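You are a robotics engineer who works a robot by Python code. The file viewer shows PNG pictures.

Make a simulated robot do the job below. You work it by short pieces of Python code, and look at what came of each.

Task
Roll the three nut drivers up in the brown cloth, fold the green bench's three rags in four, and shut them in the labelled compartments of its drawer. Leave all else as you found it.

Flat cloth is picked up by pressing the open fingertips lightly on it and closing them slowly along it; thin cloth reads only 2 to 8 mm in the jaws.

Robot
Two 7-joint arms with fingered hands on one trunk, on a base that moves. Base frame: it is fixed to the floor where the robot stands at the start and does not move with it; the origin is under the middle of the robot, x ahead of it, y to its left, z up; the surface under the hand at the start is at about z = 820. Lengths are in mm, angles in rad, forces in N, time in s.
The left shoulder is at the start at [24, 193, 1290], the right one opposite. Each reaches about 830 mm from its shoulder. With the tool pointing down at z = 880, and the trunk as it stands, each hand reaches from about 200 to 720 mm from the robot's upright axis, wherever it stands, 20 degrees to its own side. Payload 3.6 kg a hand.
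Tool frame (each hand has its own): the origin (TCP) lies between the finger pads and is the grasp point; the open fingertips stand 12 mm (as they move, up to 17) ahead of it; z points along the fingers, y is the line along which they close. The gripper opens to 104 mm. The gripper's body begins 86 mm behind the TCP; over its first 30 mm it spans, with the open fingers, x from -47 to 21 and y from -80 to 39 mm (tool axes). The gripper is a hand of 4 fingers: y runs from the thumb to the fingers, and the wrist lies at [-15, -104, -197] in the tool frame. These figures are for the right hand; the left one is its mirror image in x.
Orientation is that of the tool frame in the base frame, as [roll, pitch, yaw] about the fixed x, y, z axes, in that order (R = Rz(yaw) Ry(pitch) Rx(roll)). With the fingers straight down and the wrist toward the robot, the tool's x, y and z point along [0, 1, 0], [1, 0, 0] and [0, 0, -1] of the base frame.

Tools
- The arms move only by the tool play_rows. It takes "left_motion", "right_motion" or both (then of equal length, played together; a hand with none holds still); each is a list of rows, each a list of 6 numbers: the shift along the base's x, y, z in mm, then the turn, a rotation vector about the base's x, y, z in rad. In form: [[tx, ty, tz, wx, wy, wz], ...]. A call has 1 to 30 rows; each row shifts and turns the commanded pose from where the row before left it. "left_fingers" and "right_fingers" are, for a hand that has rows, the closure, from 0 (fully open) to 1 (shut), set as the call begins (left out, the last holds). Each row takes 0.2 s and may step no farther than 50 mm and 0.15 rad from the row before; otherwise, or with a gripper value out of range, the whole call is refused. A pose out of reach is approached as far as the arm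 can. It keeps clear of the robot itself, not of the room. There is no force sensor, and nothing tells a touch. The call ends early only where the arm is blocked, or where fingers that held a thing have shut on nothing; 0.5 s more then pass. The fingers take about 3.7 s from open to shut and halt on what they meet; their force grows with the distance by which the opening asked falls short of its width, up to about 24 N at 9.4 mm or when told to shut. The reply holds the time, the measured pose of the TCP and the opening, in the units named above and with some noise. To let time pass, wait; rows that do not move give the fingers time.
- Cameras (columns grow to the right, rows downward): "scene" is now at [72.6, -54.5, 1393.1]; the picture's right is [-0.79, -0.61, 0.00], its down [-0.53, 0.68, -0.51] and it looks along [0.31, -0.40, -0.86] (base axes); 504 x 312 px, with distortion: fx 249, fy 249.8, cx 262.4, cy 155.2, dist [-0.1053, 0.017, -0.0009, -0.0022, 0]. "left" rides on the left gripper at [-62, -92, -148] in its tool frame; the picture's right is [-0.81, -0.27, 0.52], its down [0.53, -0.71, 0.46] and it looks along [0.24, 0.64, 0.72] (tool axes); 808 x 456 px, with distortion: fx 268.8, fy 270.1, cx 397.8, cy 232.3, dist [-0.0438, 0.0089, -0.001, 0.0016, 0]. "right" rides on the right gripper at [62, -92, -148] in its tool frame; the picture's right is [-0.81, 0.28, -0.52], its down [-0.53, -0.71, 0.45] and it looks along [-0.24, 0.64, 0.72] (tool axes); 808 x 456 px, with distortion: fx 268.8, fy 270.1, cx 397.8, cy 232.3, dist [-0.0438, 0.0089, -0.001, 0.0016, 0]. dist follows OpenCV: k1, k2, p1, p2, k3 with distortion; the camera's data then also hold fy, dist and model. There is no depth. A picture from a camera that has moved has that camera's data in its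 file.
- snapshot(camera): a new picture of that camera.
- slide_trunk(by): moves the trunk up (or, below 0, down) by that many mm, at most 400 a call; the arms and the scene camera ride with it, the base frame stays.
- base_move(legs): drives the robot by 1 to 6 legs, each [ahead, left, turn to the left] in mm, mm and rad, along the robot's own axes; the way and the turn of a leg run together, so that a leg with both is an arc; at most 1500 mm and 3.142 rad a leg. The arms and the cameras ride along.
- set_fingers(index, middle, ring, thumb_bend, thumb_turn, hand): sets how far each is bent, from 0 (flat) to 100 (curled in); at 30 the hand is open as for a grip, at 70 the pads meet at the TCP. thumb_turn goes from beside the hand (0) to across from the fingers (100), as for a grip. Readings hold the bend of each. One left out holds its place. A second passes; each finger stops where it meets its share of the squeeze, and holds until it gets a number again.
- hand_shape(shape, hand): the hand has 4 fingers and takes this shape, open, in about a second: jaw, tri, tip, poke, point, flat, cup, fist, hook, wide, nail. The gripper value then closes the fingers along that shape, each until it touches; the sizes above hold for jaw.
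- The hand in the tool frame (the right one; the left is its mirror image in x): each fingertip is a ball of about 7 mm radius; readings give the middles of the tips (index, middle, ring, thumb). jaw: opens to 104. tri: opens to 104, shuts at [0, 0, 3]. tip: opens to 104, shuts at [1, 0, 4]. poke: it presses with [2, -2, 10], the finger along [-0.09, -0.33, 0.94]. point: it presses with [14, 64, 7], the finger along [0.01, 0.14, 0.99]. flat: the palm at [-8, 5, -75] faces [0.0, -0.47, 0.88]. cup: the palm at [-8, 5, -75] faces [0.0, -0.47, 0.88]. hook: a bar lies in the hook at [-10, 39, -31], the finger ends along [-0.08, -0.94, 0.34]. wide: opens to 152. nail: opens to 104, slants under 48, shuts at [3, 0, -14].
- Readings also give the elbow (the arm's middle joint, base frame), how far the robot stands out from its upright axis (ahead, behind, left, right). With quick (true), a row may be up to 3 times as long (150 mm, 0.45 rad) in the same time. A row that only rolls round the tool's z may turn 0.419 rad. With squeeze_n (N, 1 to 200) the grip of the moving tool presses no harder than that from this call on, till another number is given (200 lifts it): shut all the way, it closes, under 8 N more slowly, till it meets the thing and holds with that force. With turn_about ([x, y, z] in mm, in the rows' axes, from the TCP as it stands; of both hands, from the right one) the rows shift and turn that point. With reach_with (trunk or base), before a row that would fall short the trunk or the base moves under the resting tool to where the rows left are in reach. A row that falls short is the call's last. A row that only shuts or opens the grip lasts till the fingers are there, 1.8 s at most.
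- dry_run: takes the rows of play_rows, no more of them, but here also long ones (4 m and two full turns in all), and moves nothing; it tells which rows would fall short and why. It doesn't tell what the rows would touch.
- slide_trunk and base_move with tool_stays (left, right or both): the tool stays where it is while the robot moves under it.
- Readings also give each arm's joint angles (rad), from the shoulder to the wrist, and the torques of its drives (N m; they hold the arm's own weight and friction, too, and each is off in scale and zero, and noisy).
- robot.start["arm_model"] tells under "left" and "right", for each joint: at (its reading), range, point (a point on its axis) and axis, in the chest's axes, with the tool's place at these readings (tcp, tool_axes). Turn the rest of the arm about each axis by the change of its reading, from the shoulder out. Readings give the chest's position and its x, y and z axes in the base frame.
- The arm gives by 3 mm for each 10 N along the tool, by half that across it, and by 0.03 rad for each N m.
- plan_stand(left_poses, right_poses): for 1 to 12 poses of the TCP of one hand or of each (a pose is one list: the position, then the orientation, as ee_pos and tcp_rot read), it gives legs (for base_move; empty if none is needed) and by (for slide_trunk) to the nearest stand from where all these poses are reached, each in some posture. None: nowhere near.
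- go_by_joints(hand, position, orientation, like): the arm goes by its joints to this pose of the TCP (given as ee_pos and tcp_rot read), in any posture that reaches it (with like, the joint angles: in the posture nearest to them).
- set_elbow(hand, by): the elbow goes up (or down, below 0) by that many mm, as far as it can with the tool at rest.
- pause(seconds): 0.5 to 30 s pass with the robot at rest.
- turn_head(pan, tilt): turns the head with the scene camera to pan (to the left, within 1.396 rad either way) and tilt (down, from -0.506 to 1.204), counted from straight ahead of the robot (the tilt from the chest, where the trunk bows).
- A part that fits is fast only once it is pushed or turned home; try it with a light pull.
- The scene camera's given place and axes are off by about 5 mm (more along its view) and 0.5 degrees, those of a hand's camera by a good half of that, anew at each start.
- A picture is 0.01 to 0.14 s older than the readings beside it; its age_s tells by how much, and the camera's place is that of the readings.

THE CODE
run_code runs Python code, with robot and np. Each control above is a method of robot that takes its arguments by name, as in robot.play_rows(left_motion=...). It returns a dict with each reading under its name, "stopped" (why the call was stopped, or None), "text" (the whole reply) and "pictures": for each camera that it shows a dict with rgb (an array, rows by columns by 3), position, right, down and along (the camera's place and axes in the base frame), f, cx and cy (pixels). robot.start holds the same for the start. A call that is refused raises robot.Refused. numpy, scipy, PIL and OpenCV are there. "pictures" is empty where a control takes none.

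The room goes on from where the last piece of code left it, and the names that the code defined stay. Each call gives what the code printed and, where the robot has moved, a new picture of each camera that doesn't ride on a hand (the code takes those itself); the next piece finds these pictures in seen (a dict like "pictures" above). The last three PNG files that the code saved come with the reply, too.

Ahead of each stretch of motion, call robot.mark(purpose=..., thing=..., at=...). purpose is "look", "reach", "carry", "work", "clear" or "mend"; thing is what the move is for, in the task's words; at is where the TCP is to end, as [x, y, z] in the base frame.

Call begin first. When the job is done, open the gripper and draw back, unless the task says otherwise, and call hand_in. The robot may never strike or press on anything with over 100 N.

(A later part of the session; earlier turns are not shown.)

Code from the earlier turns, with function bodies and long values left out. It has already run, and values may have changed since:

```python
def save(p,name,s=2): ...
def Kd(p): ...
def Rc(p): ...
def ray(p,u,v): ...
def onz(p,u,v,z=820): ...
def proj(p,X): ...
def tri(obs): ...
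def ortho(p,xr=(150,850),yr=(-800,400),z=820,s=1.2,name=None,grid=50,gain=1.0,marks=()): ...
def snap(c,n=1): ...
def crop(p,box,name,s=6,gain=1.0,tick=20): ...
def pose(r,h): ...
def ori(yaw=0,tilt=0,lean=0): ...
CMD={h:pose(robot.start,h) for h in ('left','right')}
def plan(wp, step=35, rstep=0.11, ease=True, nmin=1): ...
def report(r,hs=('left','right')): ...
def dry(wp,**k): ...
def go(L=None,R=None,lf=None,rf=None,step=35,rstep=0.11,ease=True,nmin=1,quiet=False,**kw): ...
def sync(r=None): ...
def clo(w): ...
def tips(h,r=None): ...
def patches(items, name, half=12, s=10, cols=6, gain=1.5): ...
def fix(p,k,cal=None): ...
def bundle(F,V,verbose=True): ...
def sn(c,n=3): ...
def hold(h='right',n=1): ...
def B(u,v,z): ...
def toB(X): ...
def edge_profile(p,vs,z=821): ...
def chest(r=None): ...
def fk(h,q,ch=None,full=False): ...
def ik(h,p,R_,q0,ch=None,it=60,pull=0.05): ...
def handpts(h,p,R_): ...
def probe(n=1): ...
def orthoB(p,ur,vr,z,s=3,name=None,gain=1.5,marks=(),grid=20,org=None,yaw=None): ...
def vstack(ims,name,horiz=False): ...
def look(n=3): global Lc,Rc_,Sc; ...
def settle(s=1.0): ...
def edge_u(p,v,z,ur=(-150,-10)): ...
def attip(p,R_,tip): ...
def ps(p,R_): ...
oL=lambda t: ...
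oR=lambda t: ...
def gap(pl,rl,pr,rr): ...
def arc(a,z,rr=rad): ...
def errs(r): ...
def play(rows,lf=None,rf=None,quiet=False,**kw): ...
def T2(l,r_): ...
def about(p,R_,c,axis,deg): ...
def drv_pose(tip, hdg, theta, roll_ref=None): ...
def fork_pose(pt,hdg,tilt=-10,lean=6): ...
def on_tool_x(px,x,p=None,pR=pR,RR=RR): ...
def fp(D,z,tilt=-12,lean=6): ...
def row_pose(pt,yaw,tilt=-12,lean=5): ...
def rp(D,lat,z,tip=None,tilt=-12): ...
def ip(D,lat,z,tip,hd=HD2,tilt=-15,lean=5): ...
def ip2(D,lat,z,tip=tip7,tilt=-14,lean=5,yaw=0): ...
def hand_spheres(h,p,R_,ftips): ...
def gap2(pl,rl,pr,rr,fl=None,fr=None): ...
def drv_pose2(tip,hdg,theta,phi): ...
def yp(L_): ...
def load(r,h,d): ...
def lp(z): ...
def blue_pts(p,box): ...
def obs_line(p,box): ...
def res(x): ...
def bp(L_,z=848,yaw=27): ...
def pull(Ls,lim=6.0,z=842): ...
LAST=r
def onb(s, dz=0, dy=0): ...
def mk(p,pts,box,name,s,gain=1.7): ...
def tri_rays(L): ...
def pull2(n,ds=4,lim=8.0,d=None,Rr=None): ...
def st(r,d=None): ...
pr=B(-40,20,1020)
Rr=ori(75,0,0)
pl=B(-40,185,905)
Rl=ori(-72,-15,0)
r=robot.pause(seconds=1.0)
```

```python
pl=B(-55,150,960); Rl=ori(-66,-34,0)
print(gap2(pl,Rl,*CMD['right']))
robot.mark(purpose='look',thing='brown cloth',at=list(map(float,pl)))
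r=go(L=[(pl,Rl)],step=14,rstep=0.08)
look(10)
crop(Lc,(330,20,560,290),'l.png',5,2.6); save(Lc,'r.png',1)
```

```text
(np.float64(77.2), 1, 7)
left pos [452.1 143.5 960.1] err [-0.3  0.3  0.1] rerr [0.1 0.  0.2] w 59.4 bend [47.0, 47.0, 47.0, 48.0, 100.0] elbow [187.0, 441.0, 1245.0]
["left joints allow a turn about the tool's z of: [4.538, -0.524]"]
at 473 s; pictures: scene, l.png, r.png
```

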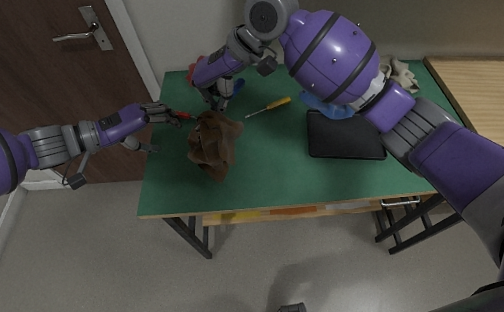

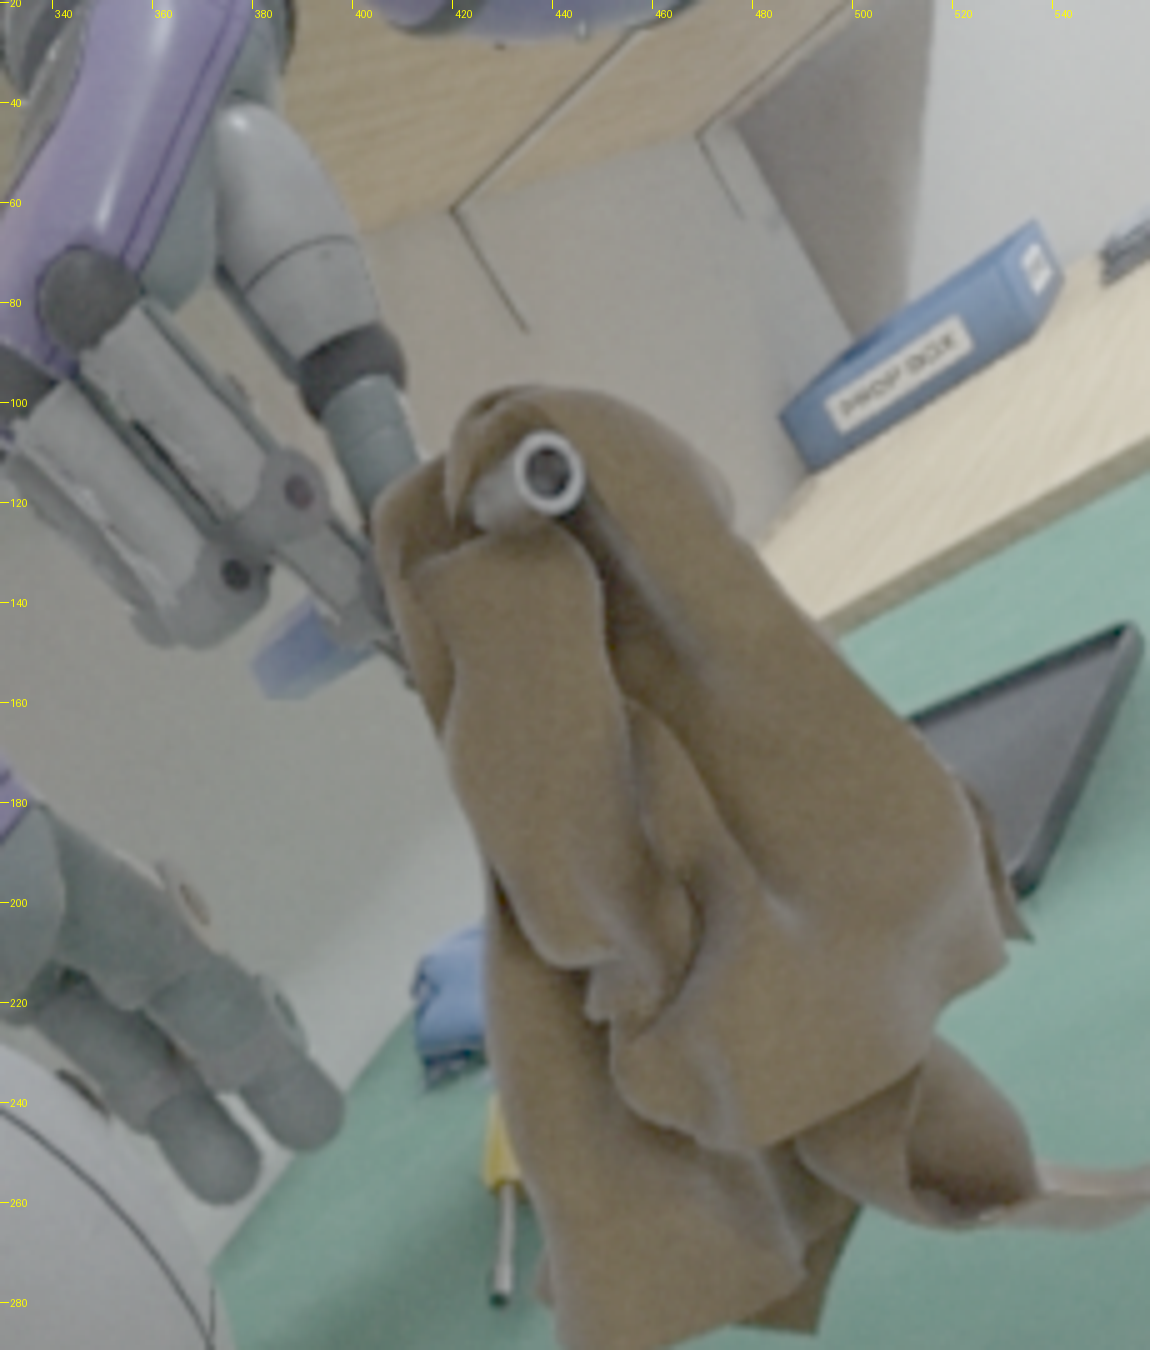

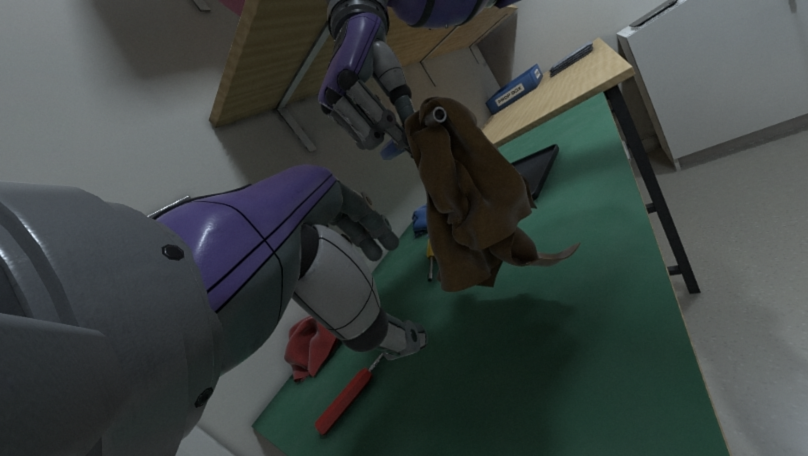

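```python
tipX,e=tri([(Lc,439,114),(Rc_,343,190),(Sc,196.5,129)]); print('tip',toB(tipX).round(),e)
pR,RR=pose(LAST,'right'); print('tool',RR.inv().apply(tipX-pR).round(1))
sh=pR+RR.apply([6,0,-4]); d_=(tipX-sh)/np.linalg.norm(tipX-sh); Pp=tipX-22*d_; print(toB(Pp).round())
for nm,ob in [('Bc',[(Lc,535,207),(Rc_,263,318),(Sc,233.5,165)]),('D',[(Lc,579,243),(Rc_,248,282),(Sc,221,182)]),('C',[(Lc,531,211),(Sc,223,162)]),('lip',[(Rc_,357,366),(Sc,242,124)])]:
    X,e=tri(ob); print(nm,toB(X).round(),e,round(np.linalg.norm(X-Pp)))
crop(Lc,(400,80,600,310),'l.png',6,2.4); crop(Sc,(180,100,250,190),'s.png',12,2.0,10)
```

```text
tip [-102.   58. 1034.] [1.1, 1.5, 0.4]
tool [ 66.7  28.6 -12.3]
[ -84.   46. 1031.]
Bc [-110.   -1.  907.] [0.7, 1.7, 1.9] 135
D [-138.   32.  878.] [0.7, 0.8, 0.8] 163
C [-111.   23.  918.] [2.6, 2.6] 118
lip [-32. -26. 956.] [1.0, 1.0] 116
at 473 s; pictures: l.png, s.png
```

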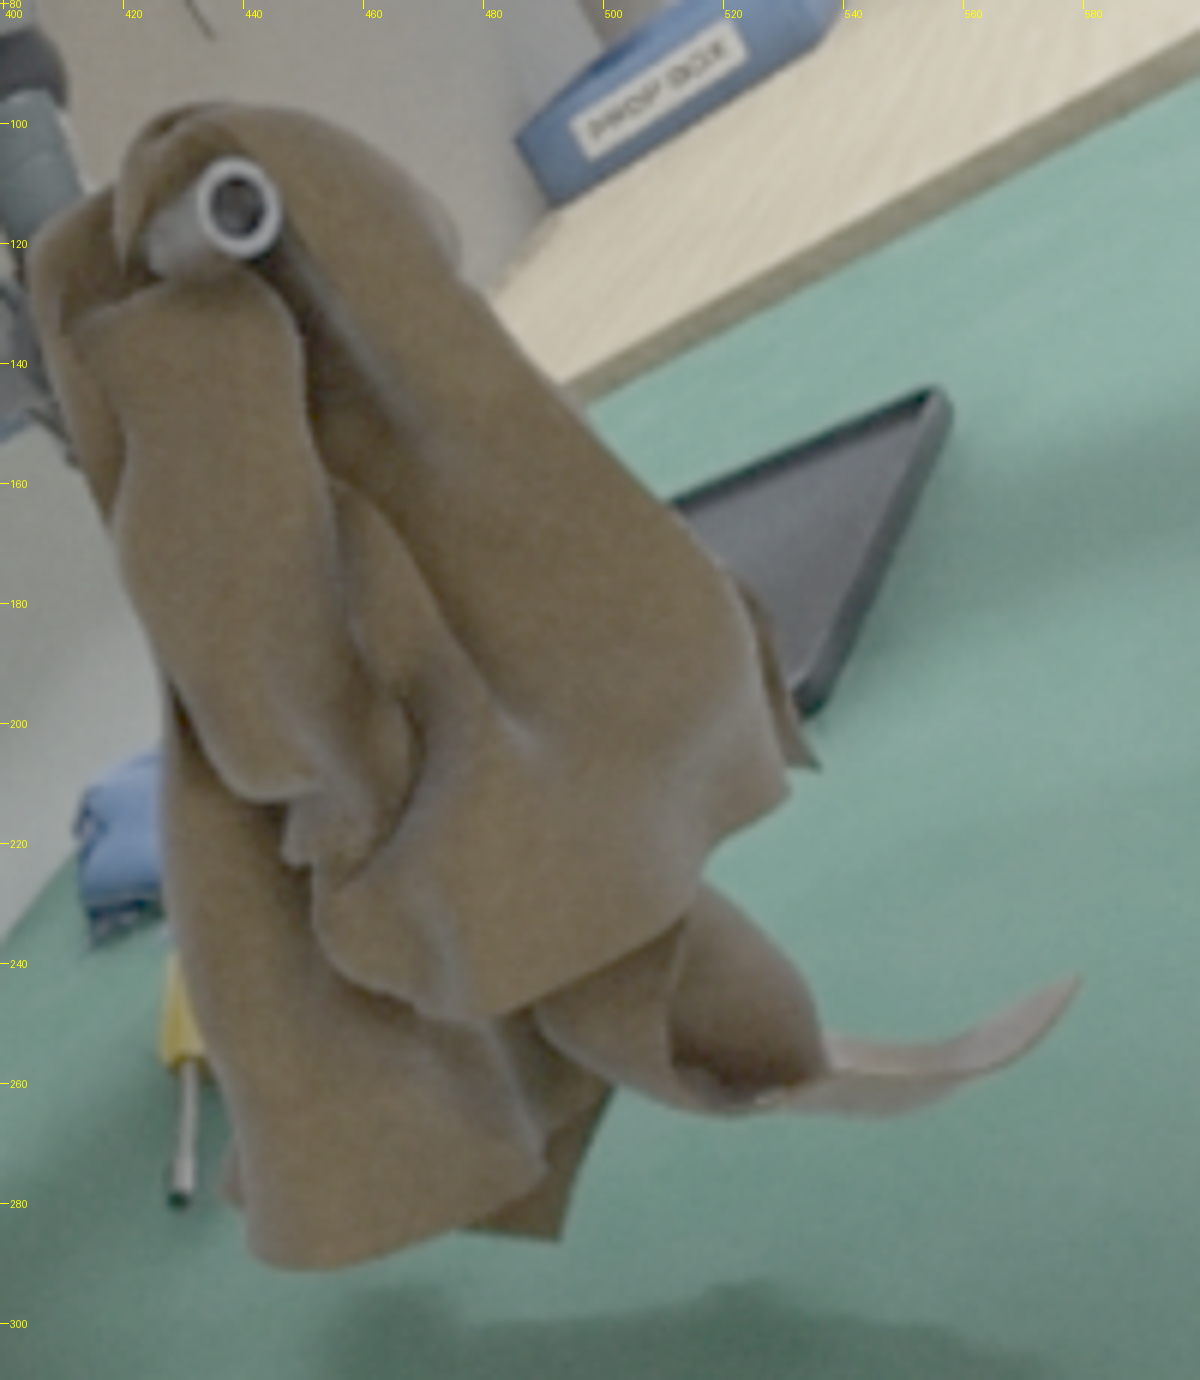

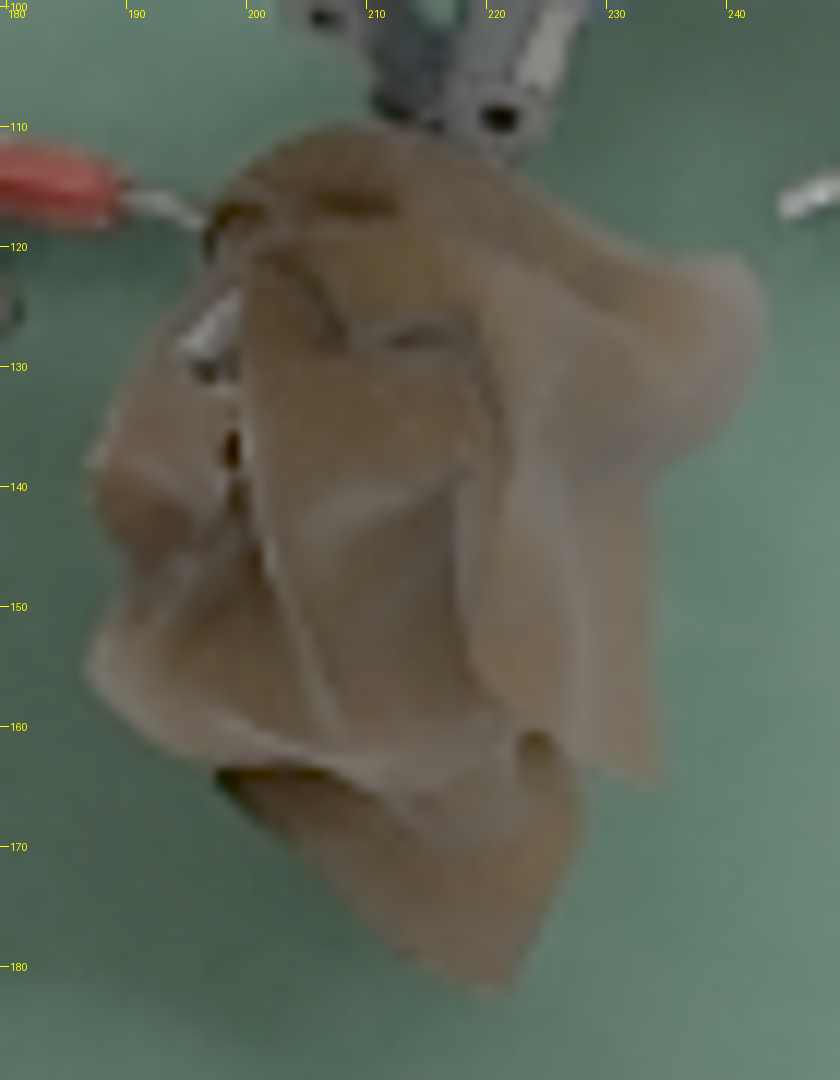

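```python
pr=B(-25,35,1020); Rr=ori(135,0,0)
print(gap2(*CMD['left'],pr,Rr))
robot.mark(purpose='look',thing='brown cloth',at=list(map(float,pr)))
r=go(R=[(pr,Rr)],step=14,rstep=0.09)
r=robot.pause(seconds=1.0)
look(10)
crop(Lc,(380,60,620,320),'l.png',5,2.4); crop(Sc,(180,80,270,190),'s.png',10,2.0,10); crop(Rc_,(220,160,440,400),'r.png',5,2.2)
```

```text
(np.float64(60.9), 2, 12)
right pos [ 467.7   26.1 1020.8] err [0.2 0.8 0.8] rerr [ 0.2  0.1 -0.1] w 0.0 bend [72.0, 100.0, 100.0, 70.0, 97.0] elbow [301.0, -181.0, 1197.0]
["right joints allow a turn about the tool's z of: [2.793, -0.349]"]
at 477 s; pictures: scene, l.png, s.png, r.png
```

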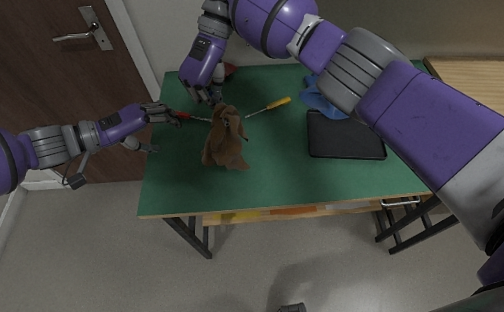

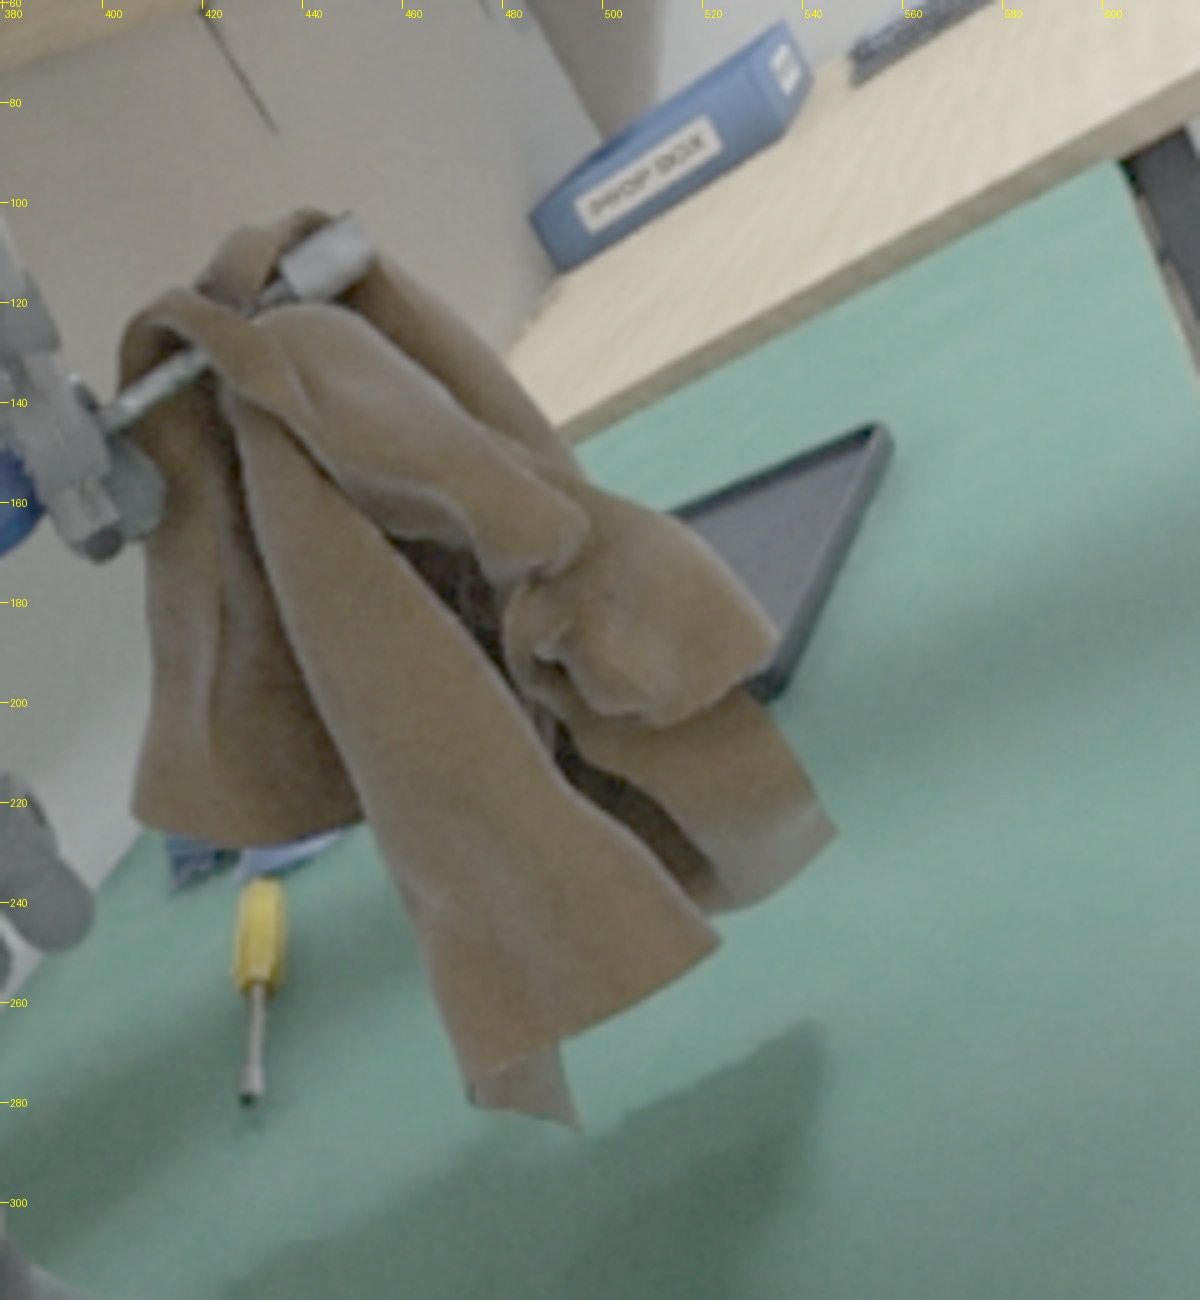

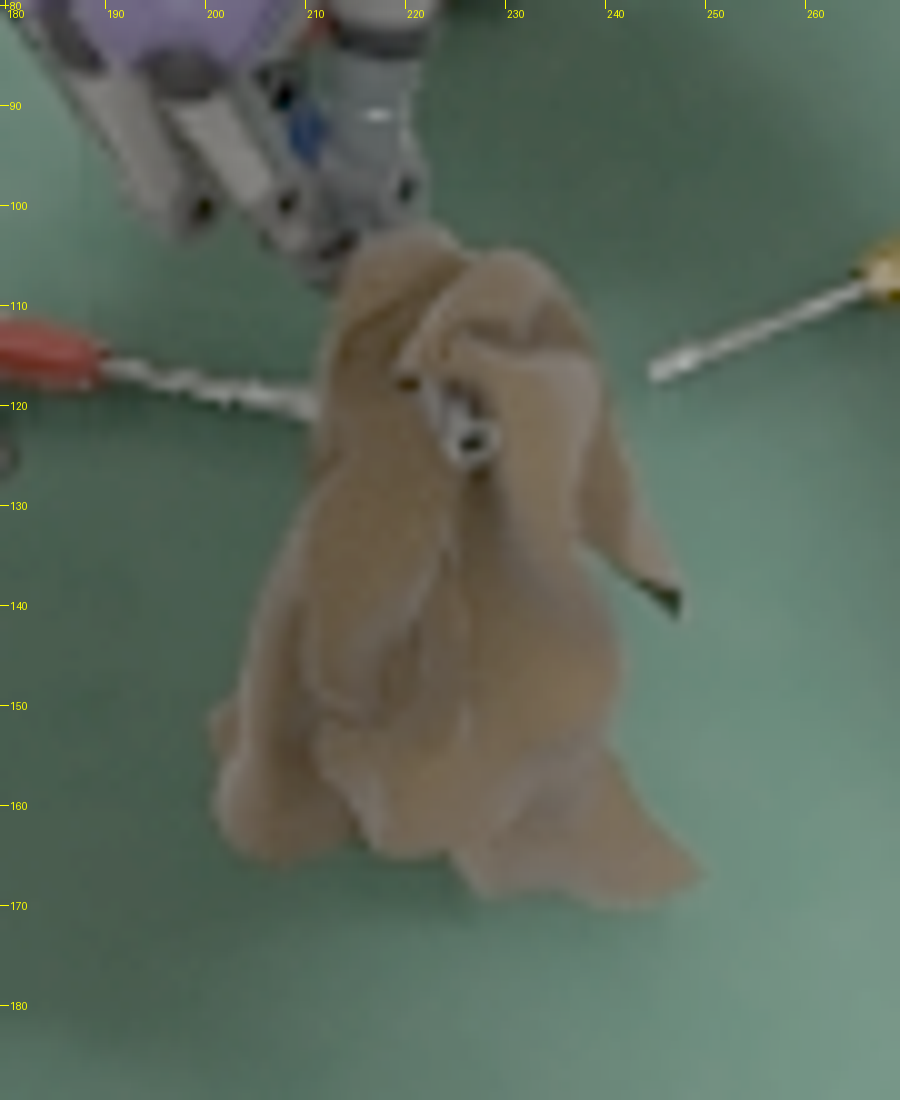

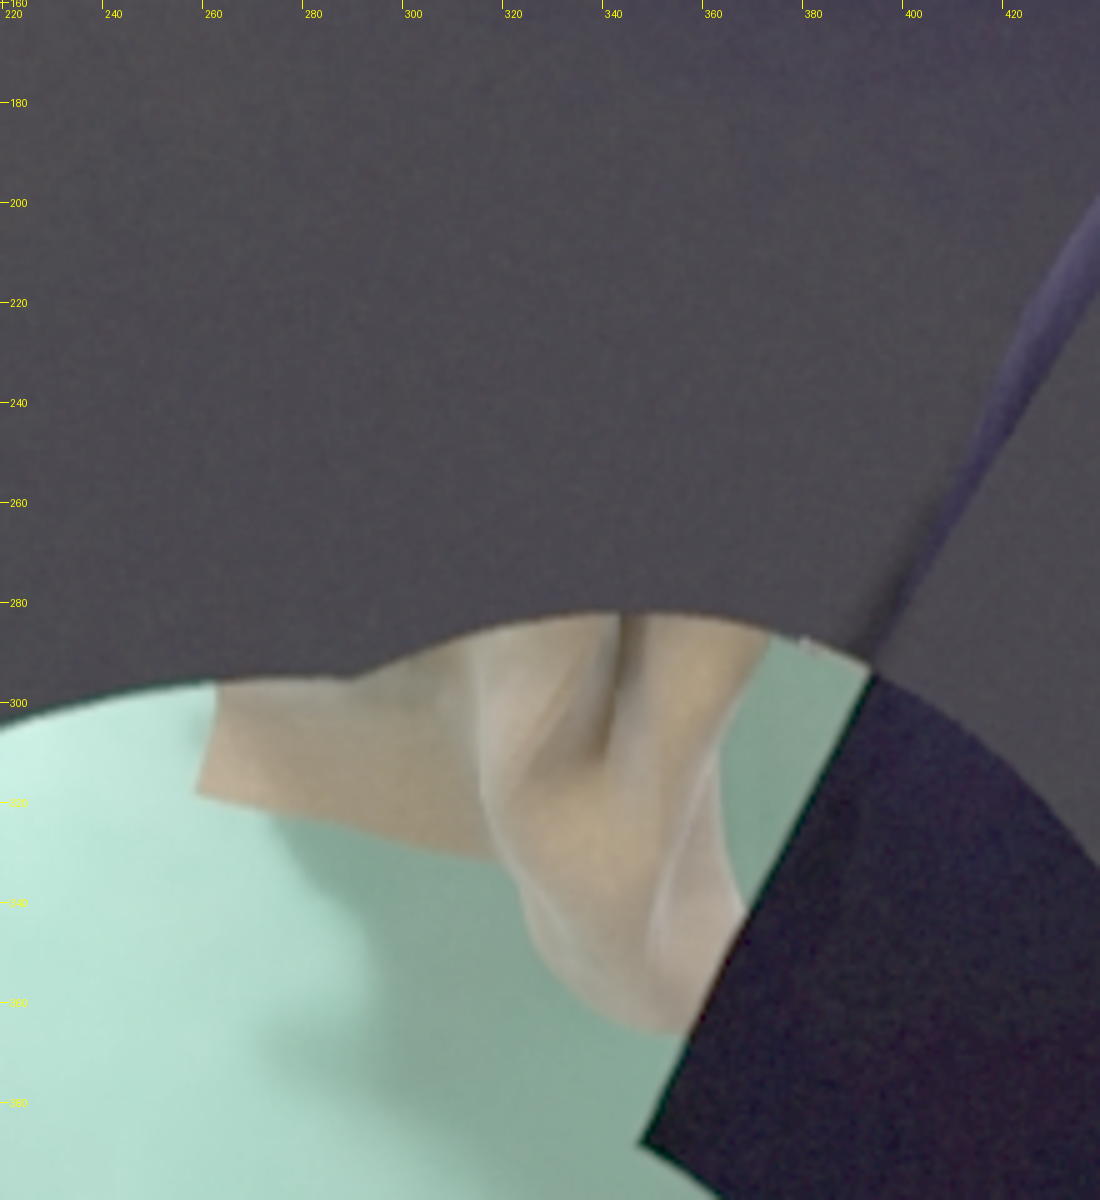

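```python
pr=B(-30,43,1020); Rr=ori(58,0,0); pl=B(-55,165,975); Rl=ori(-5,0,-48)
print(gap2(pl,Rl,pr,Rr)); 
robot.mark(purpose='mend',thing='brown cloth',at=list(map(float,pl)))
r=go(R=[(pr,Rr)],L=[(pl,Rl)],lf=clo(46),step=14,rstep=0.09)
r=robot.pause(seconds=1.0)
look(10)
crop(Lc,(300,60,560,320),'l.png',5,2.4); crop(Sc,(160,80,250,190),'s.png',10,2.0,10); crop(Rc_,(200,130,440,400),'r.png',4,2.2)
```

```text
(np.float64(103.9), 0, 7)
left pos [454.3 158.7 974.6] err [-0.   0.6 -0.4] rerr [0.1 0.1 0.1] w 43.7 bend [52.0, 52.0, 52.0, 53.0, 100.0] elbow [183.0, 449.0, 1284.0]
right pos [ 463.8   33.8 1020.6] err [ 0.2 -0.1  0.6] rerr [ 0.1 -0.2 -0. ] w 0.0 bend [72.0, 100.0, 100.0, 70.0, 97.0] elbow [254.0, -281.0, 1125.0]
["left joints allow a turn about the tool's z of: [1.92, -3.142]", "right joints allow a turn about the tool's z of: [1.396, -1.745]"]
at 483 s; pictures: scene, l.png, s.png, r.png
```

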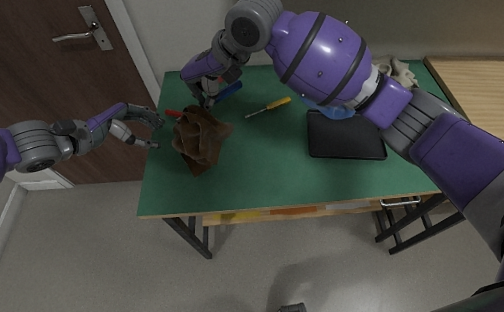

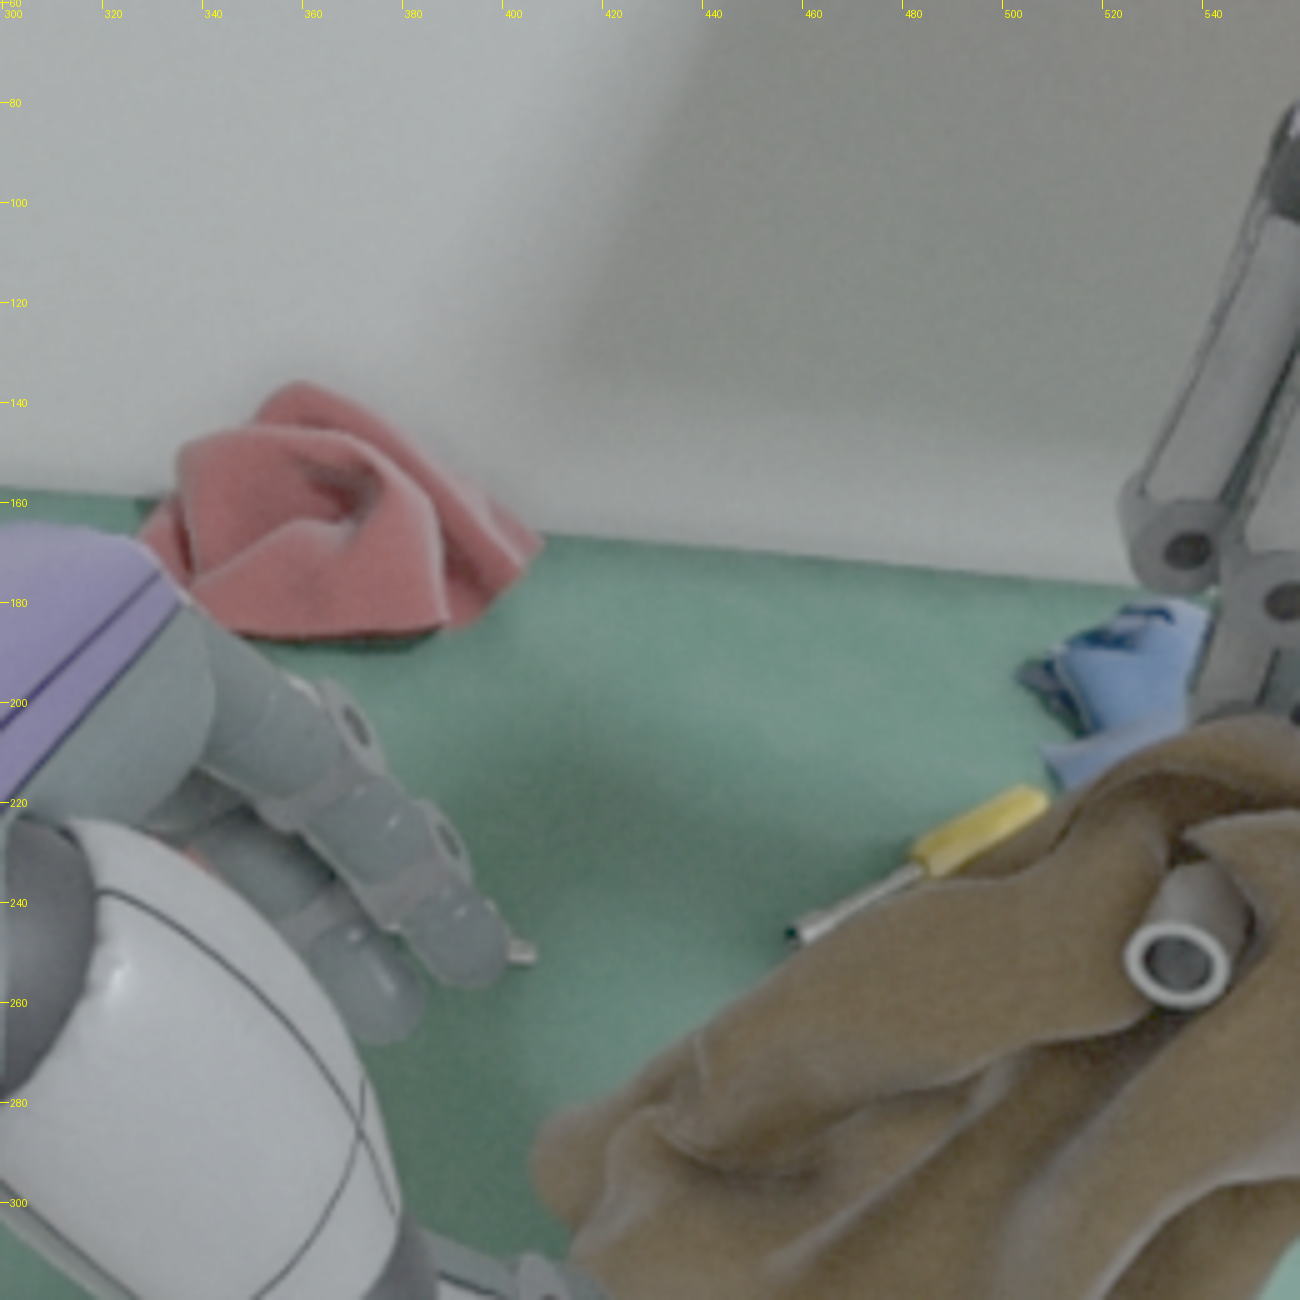

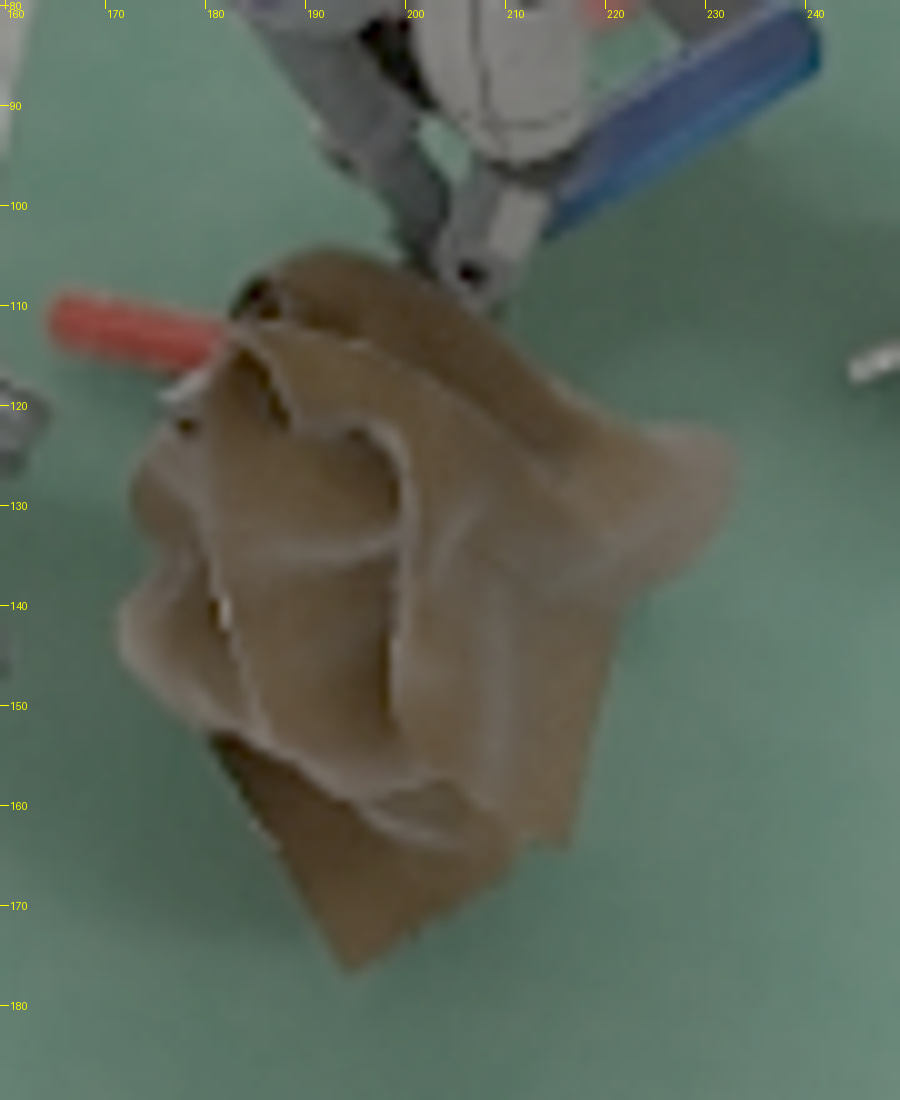

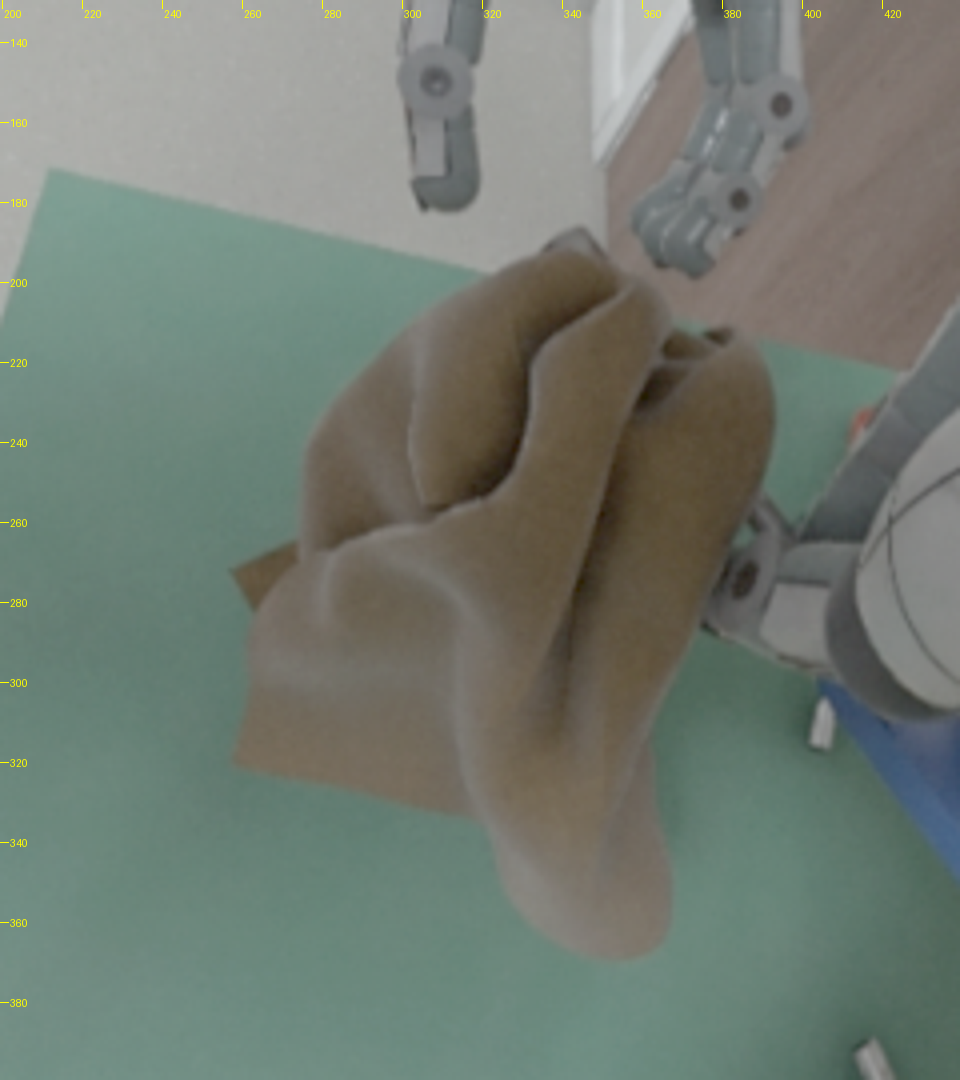

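```python
crop(Lc,(380,180,680,456),'l.png',4,2.4)
crop(Lc,(480,190,600,290),'r.png',10,2.6,10)
for nm,ob in [('tip',[(Lc,535,253),(Sc,177.5,120),(Rc_,343,190)]),('tongue end',[(Lc,440,284),(Sc,174.5,131)]),('hem',[(Lc,415,312),(Sc,172,144)])]:
    X,e=tri(ob); print(nm,toB(X).round(),e)
```

```text
tip [ -77.   98. 1032.] [1.6, 0.9, 1.0]
tongue end [-53. 126. 969.] [1.7, 1.7]
hem [-61. 139. 938.] [1.5, 1.5]
at 483 s; pictures: l.png, r.png
```

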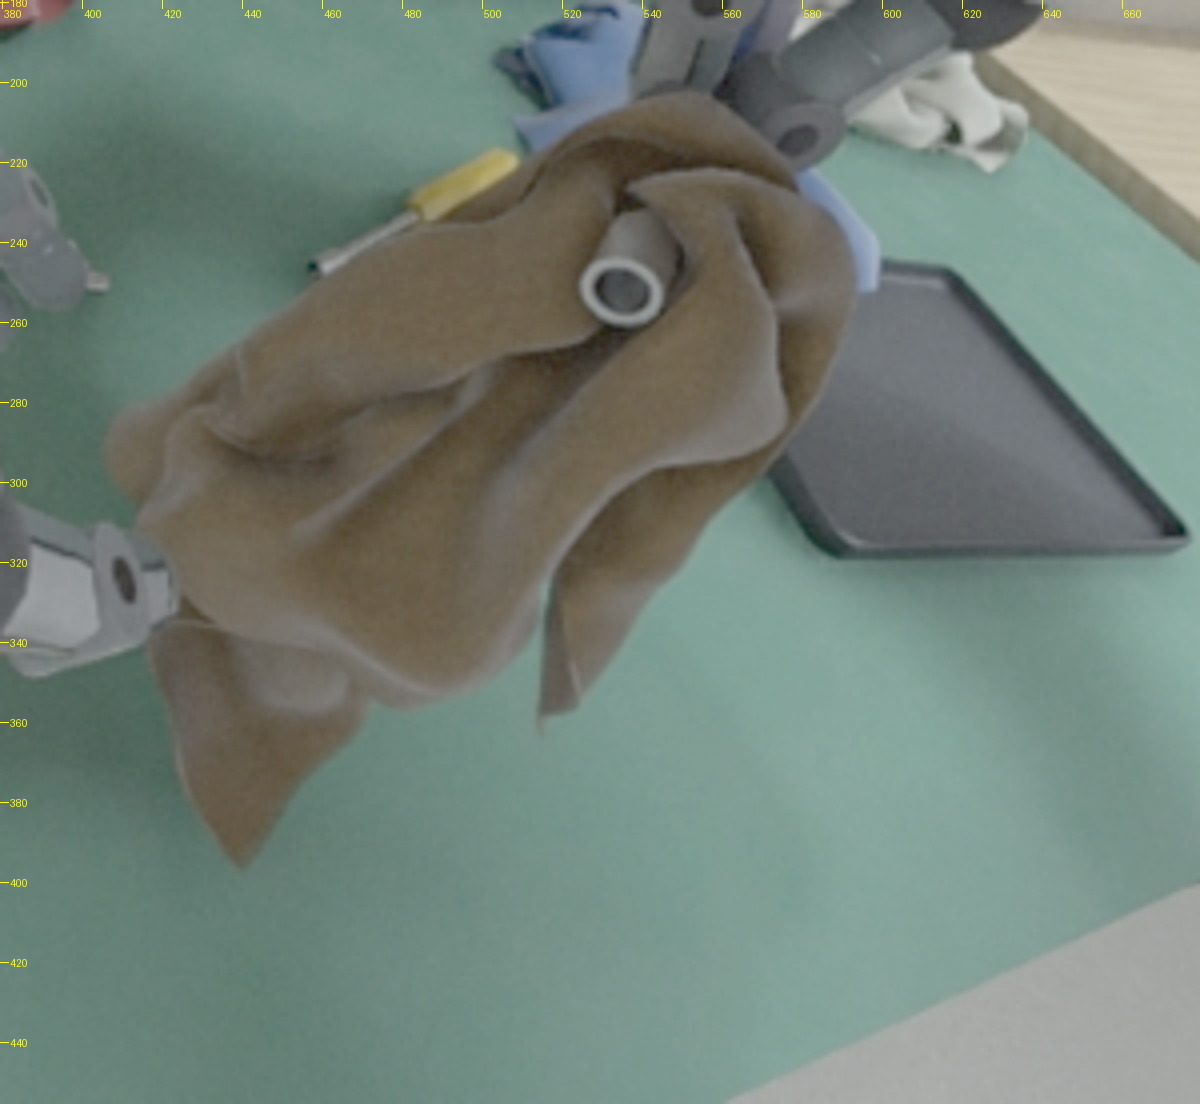

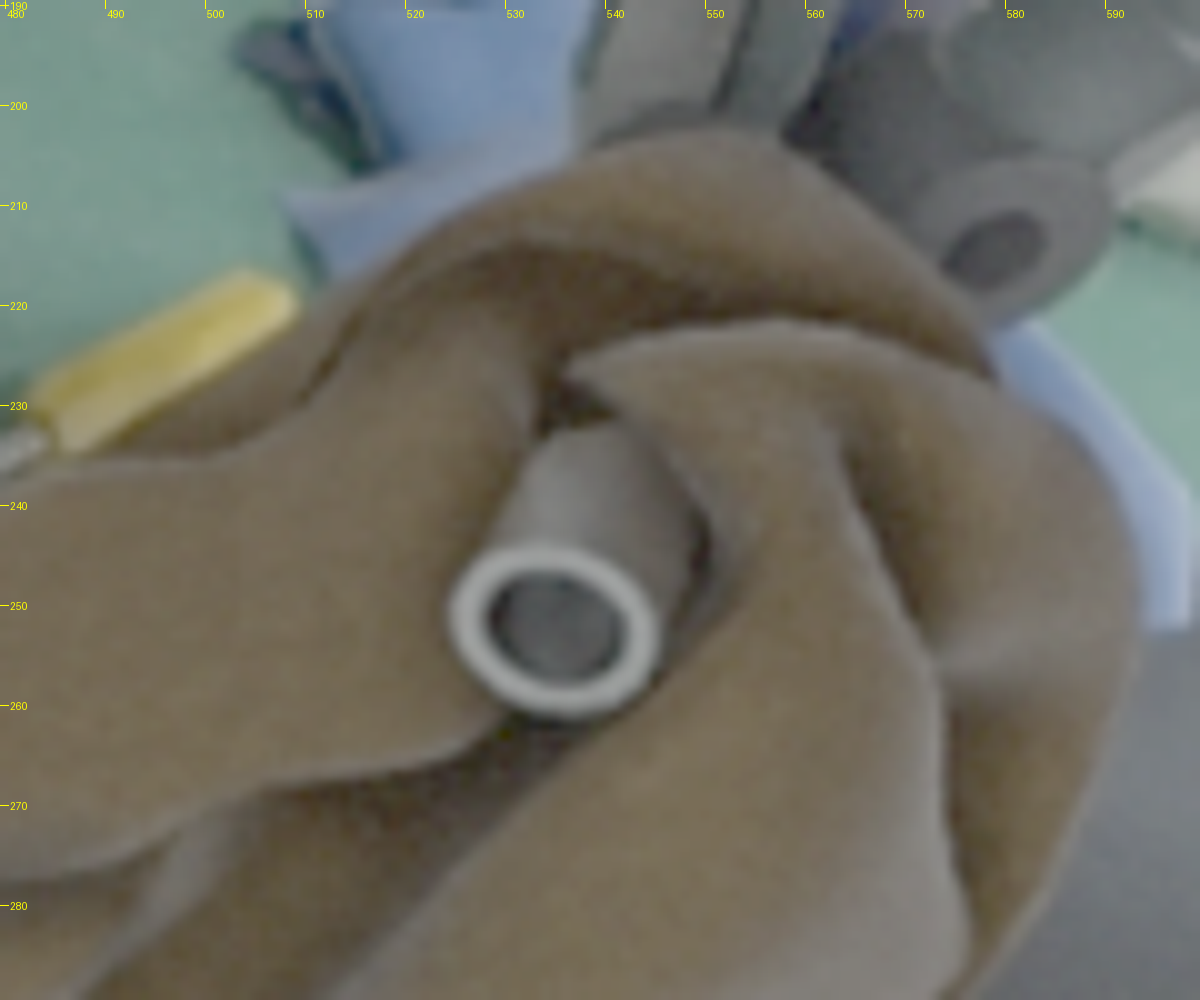

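```python
Rl=ori(-7,0,-48); zl=Rl.apply([0,0,1]); pg=B(-53,122,973)+19*zl
robot.mark(purpose='mend',thing='brown cloth',at=list(map(float,pg)))
r=go(L=[(pg-42*zl,Rl),(pg,Rl)],step=7)
look(6)
crop(Lc,(320,180,600,400),'l.png',4,2.4); crop(Sc,(140,80,250,190),'s.png',9,2.0,10); crop(Rc_,(200,130,440,400),'r.png',4,2.2)
```

```text
left pos [448.8 101.5 959.8] err [-0.3  0.4 -0.5] rerr [-0.  0.  0.] w 43.7 bend [52.0, 52.0, 52.0, 53.0, 100.0] elbow [193.0, 437.0, 1244.0]
["left joints allow a turn about the tool's z of: [2.094, -3.142]"]
at 487 s; pictures: scene, l.png, s.png, r.png
```

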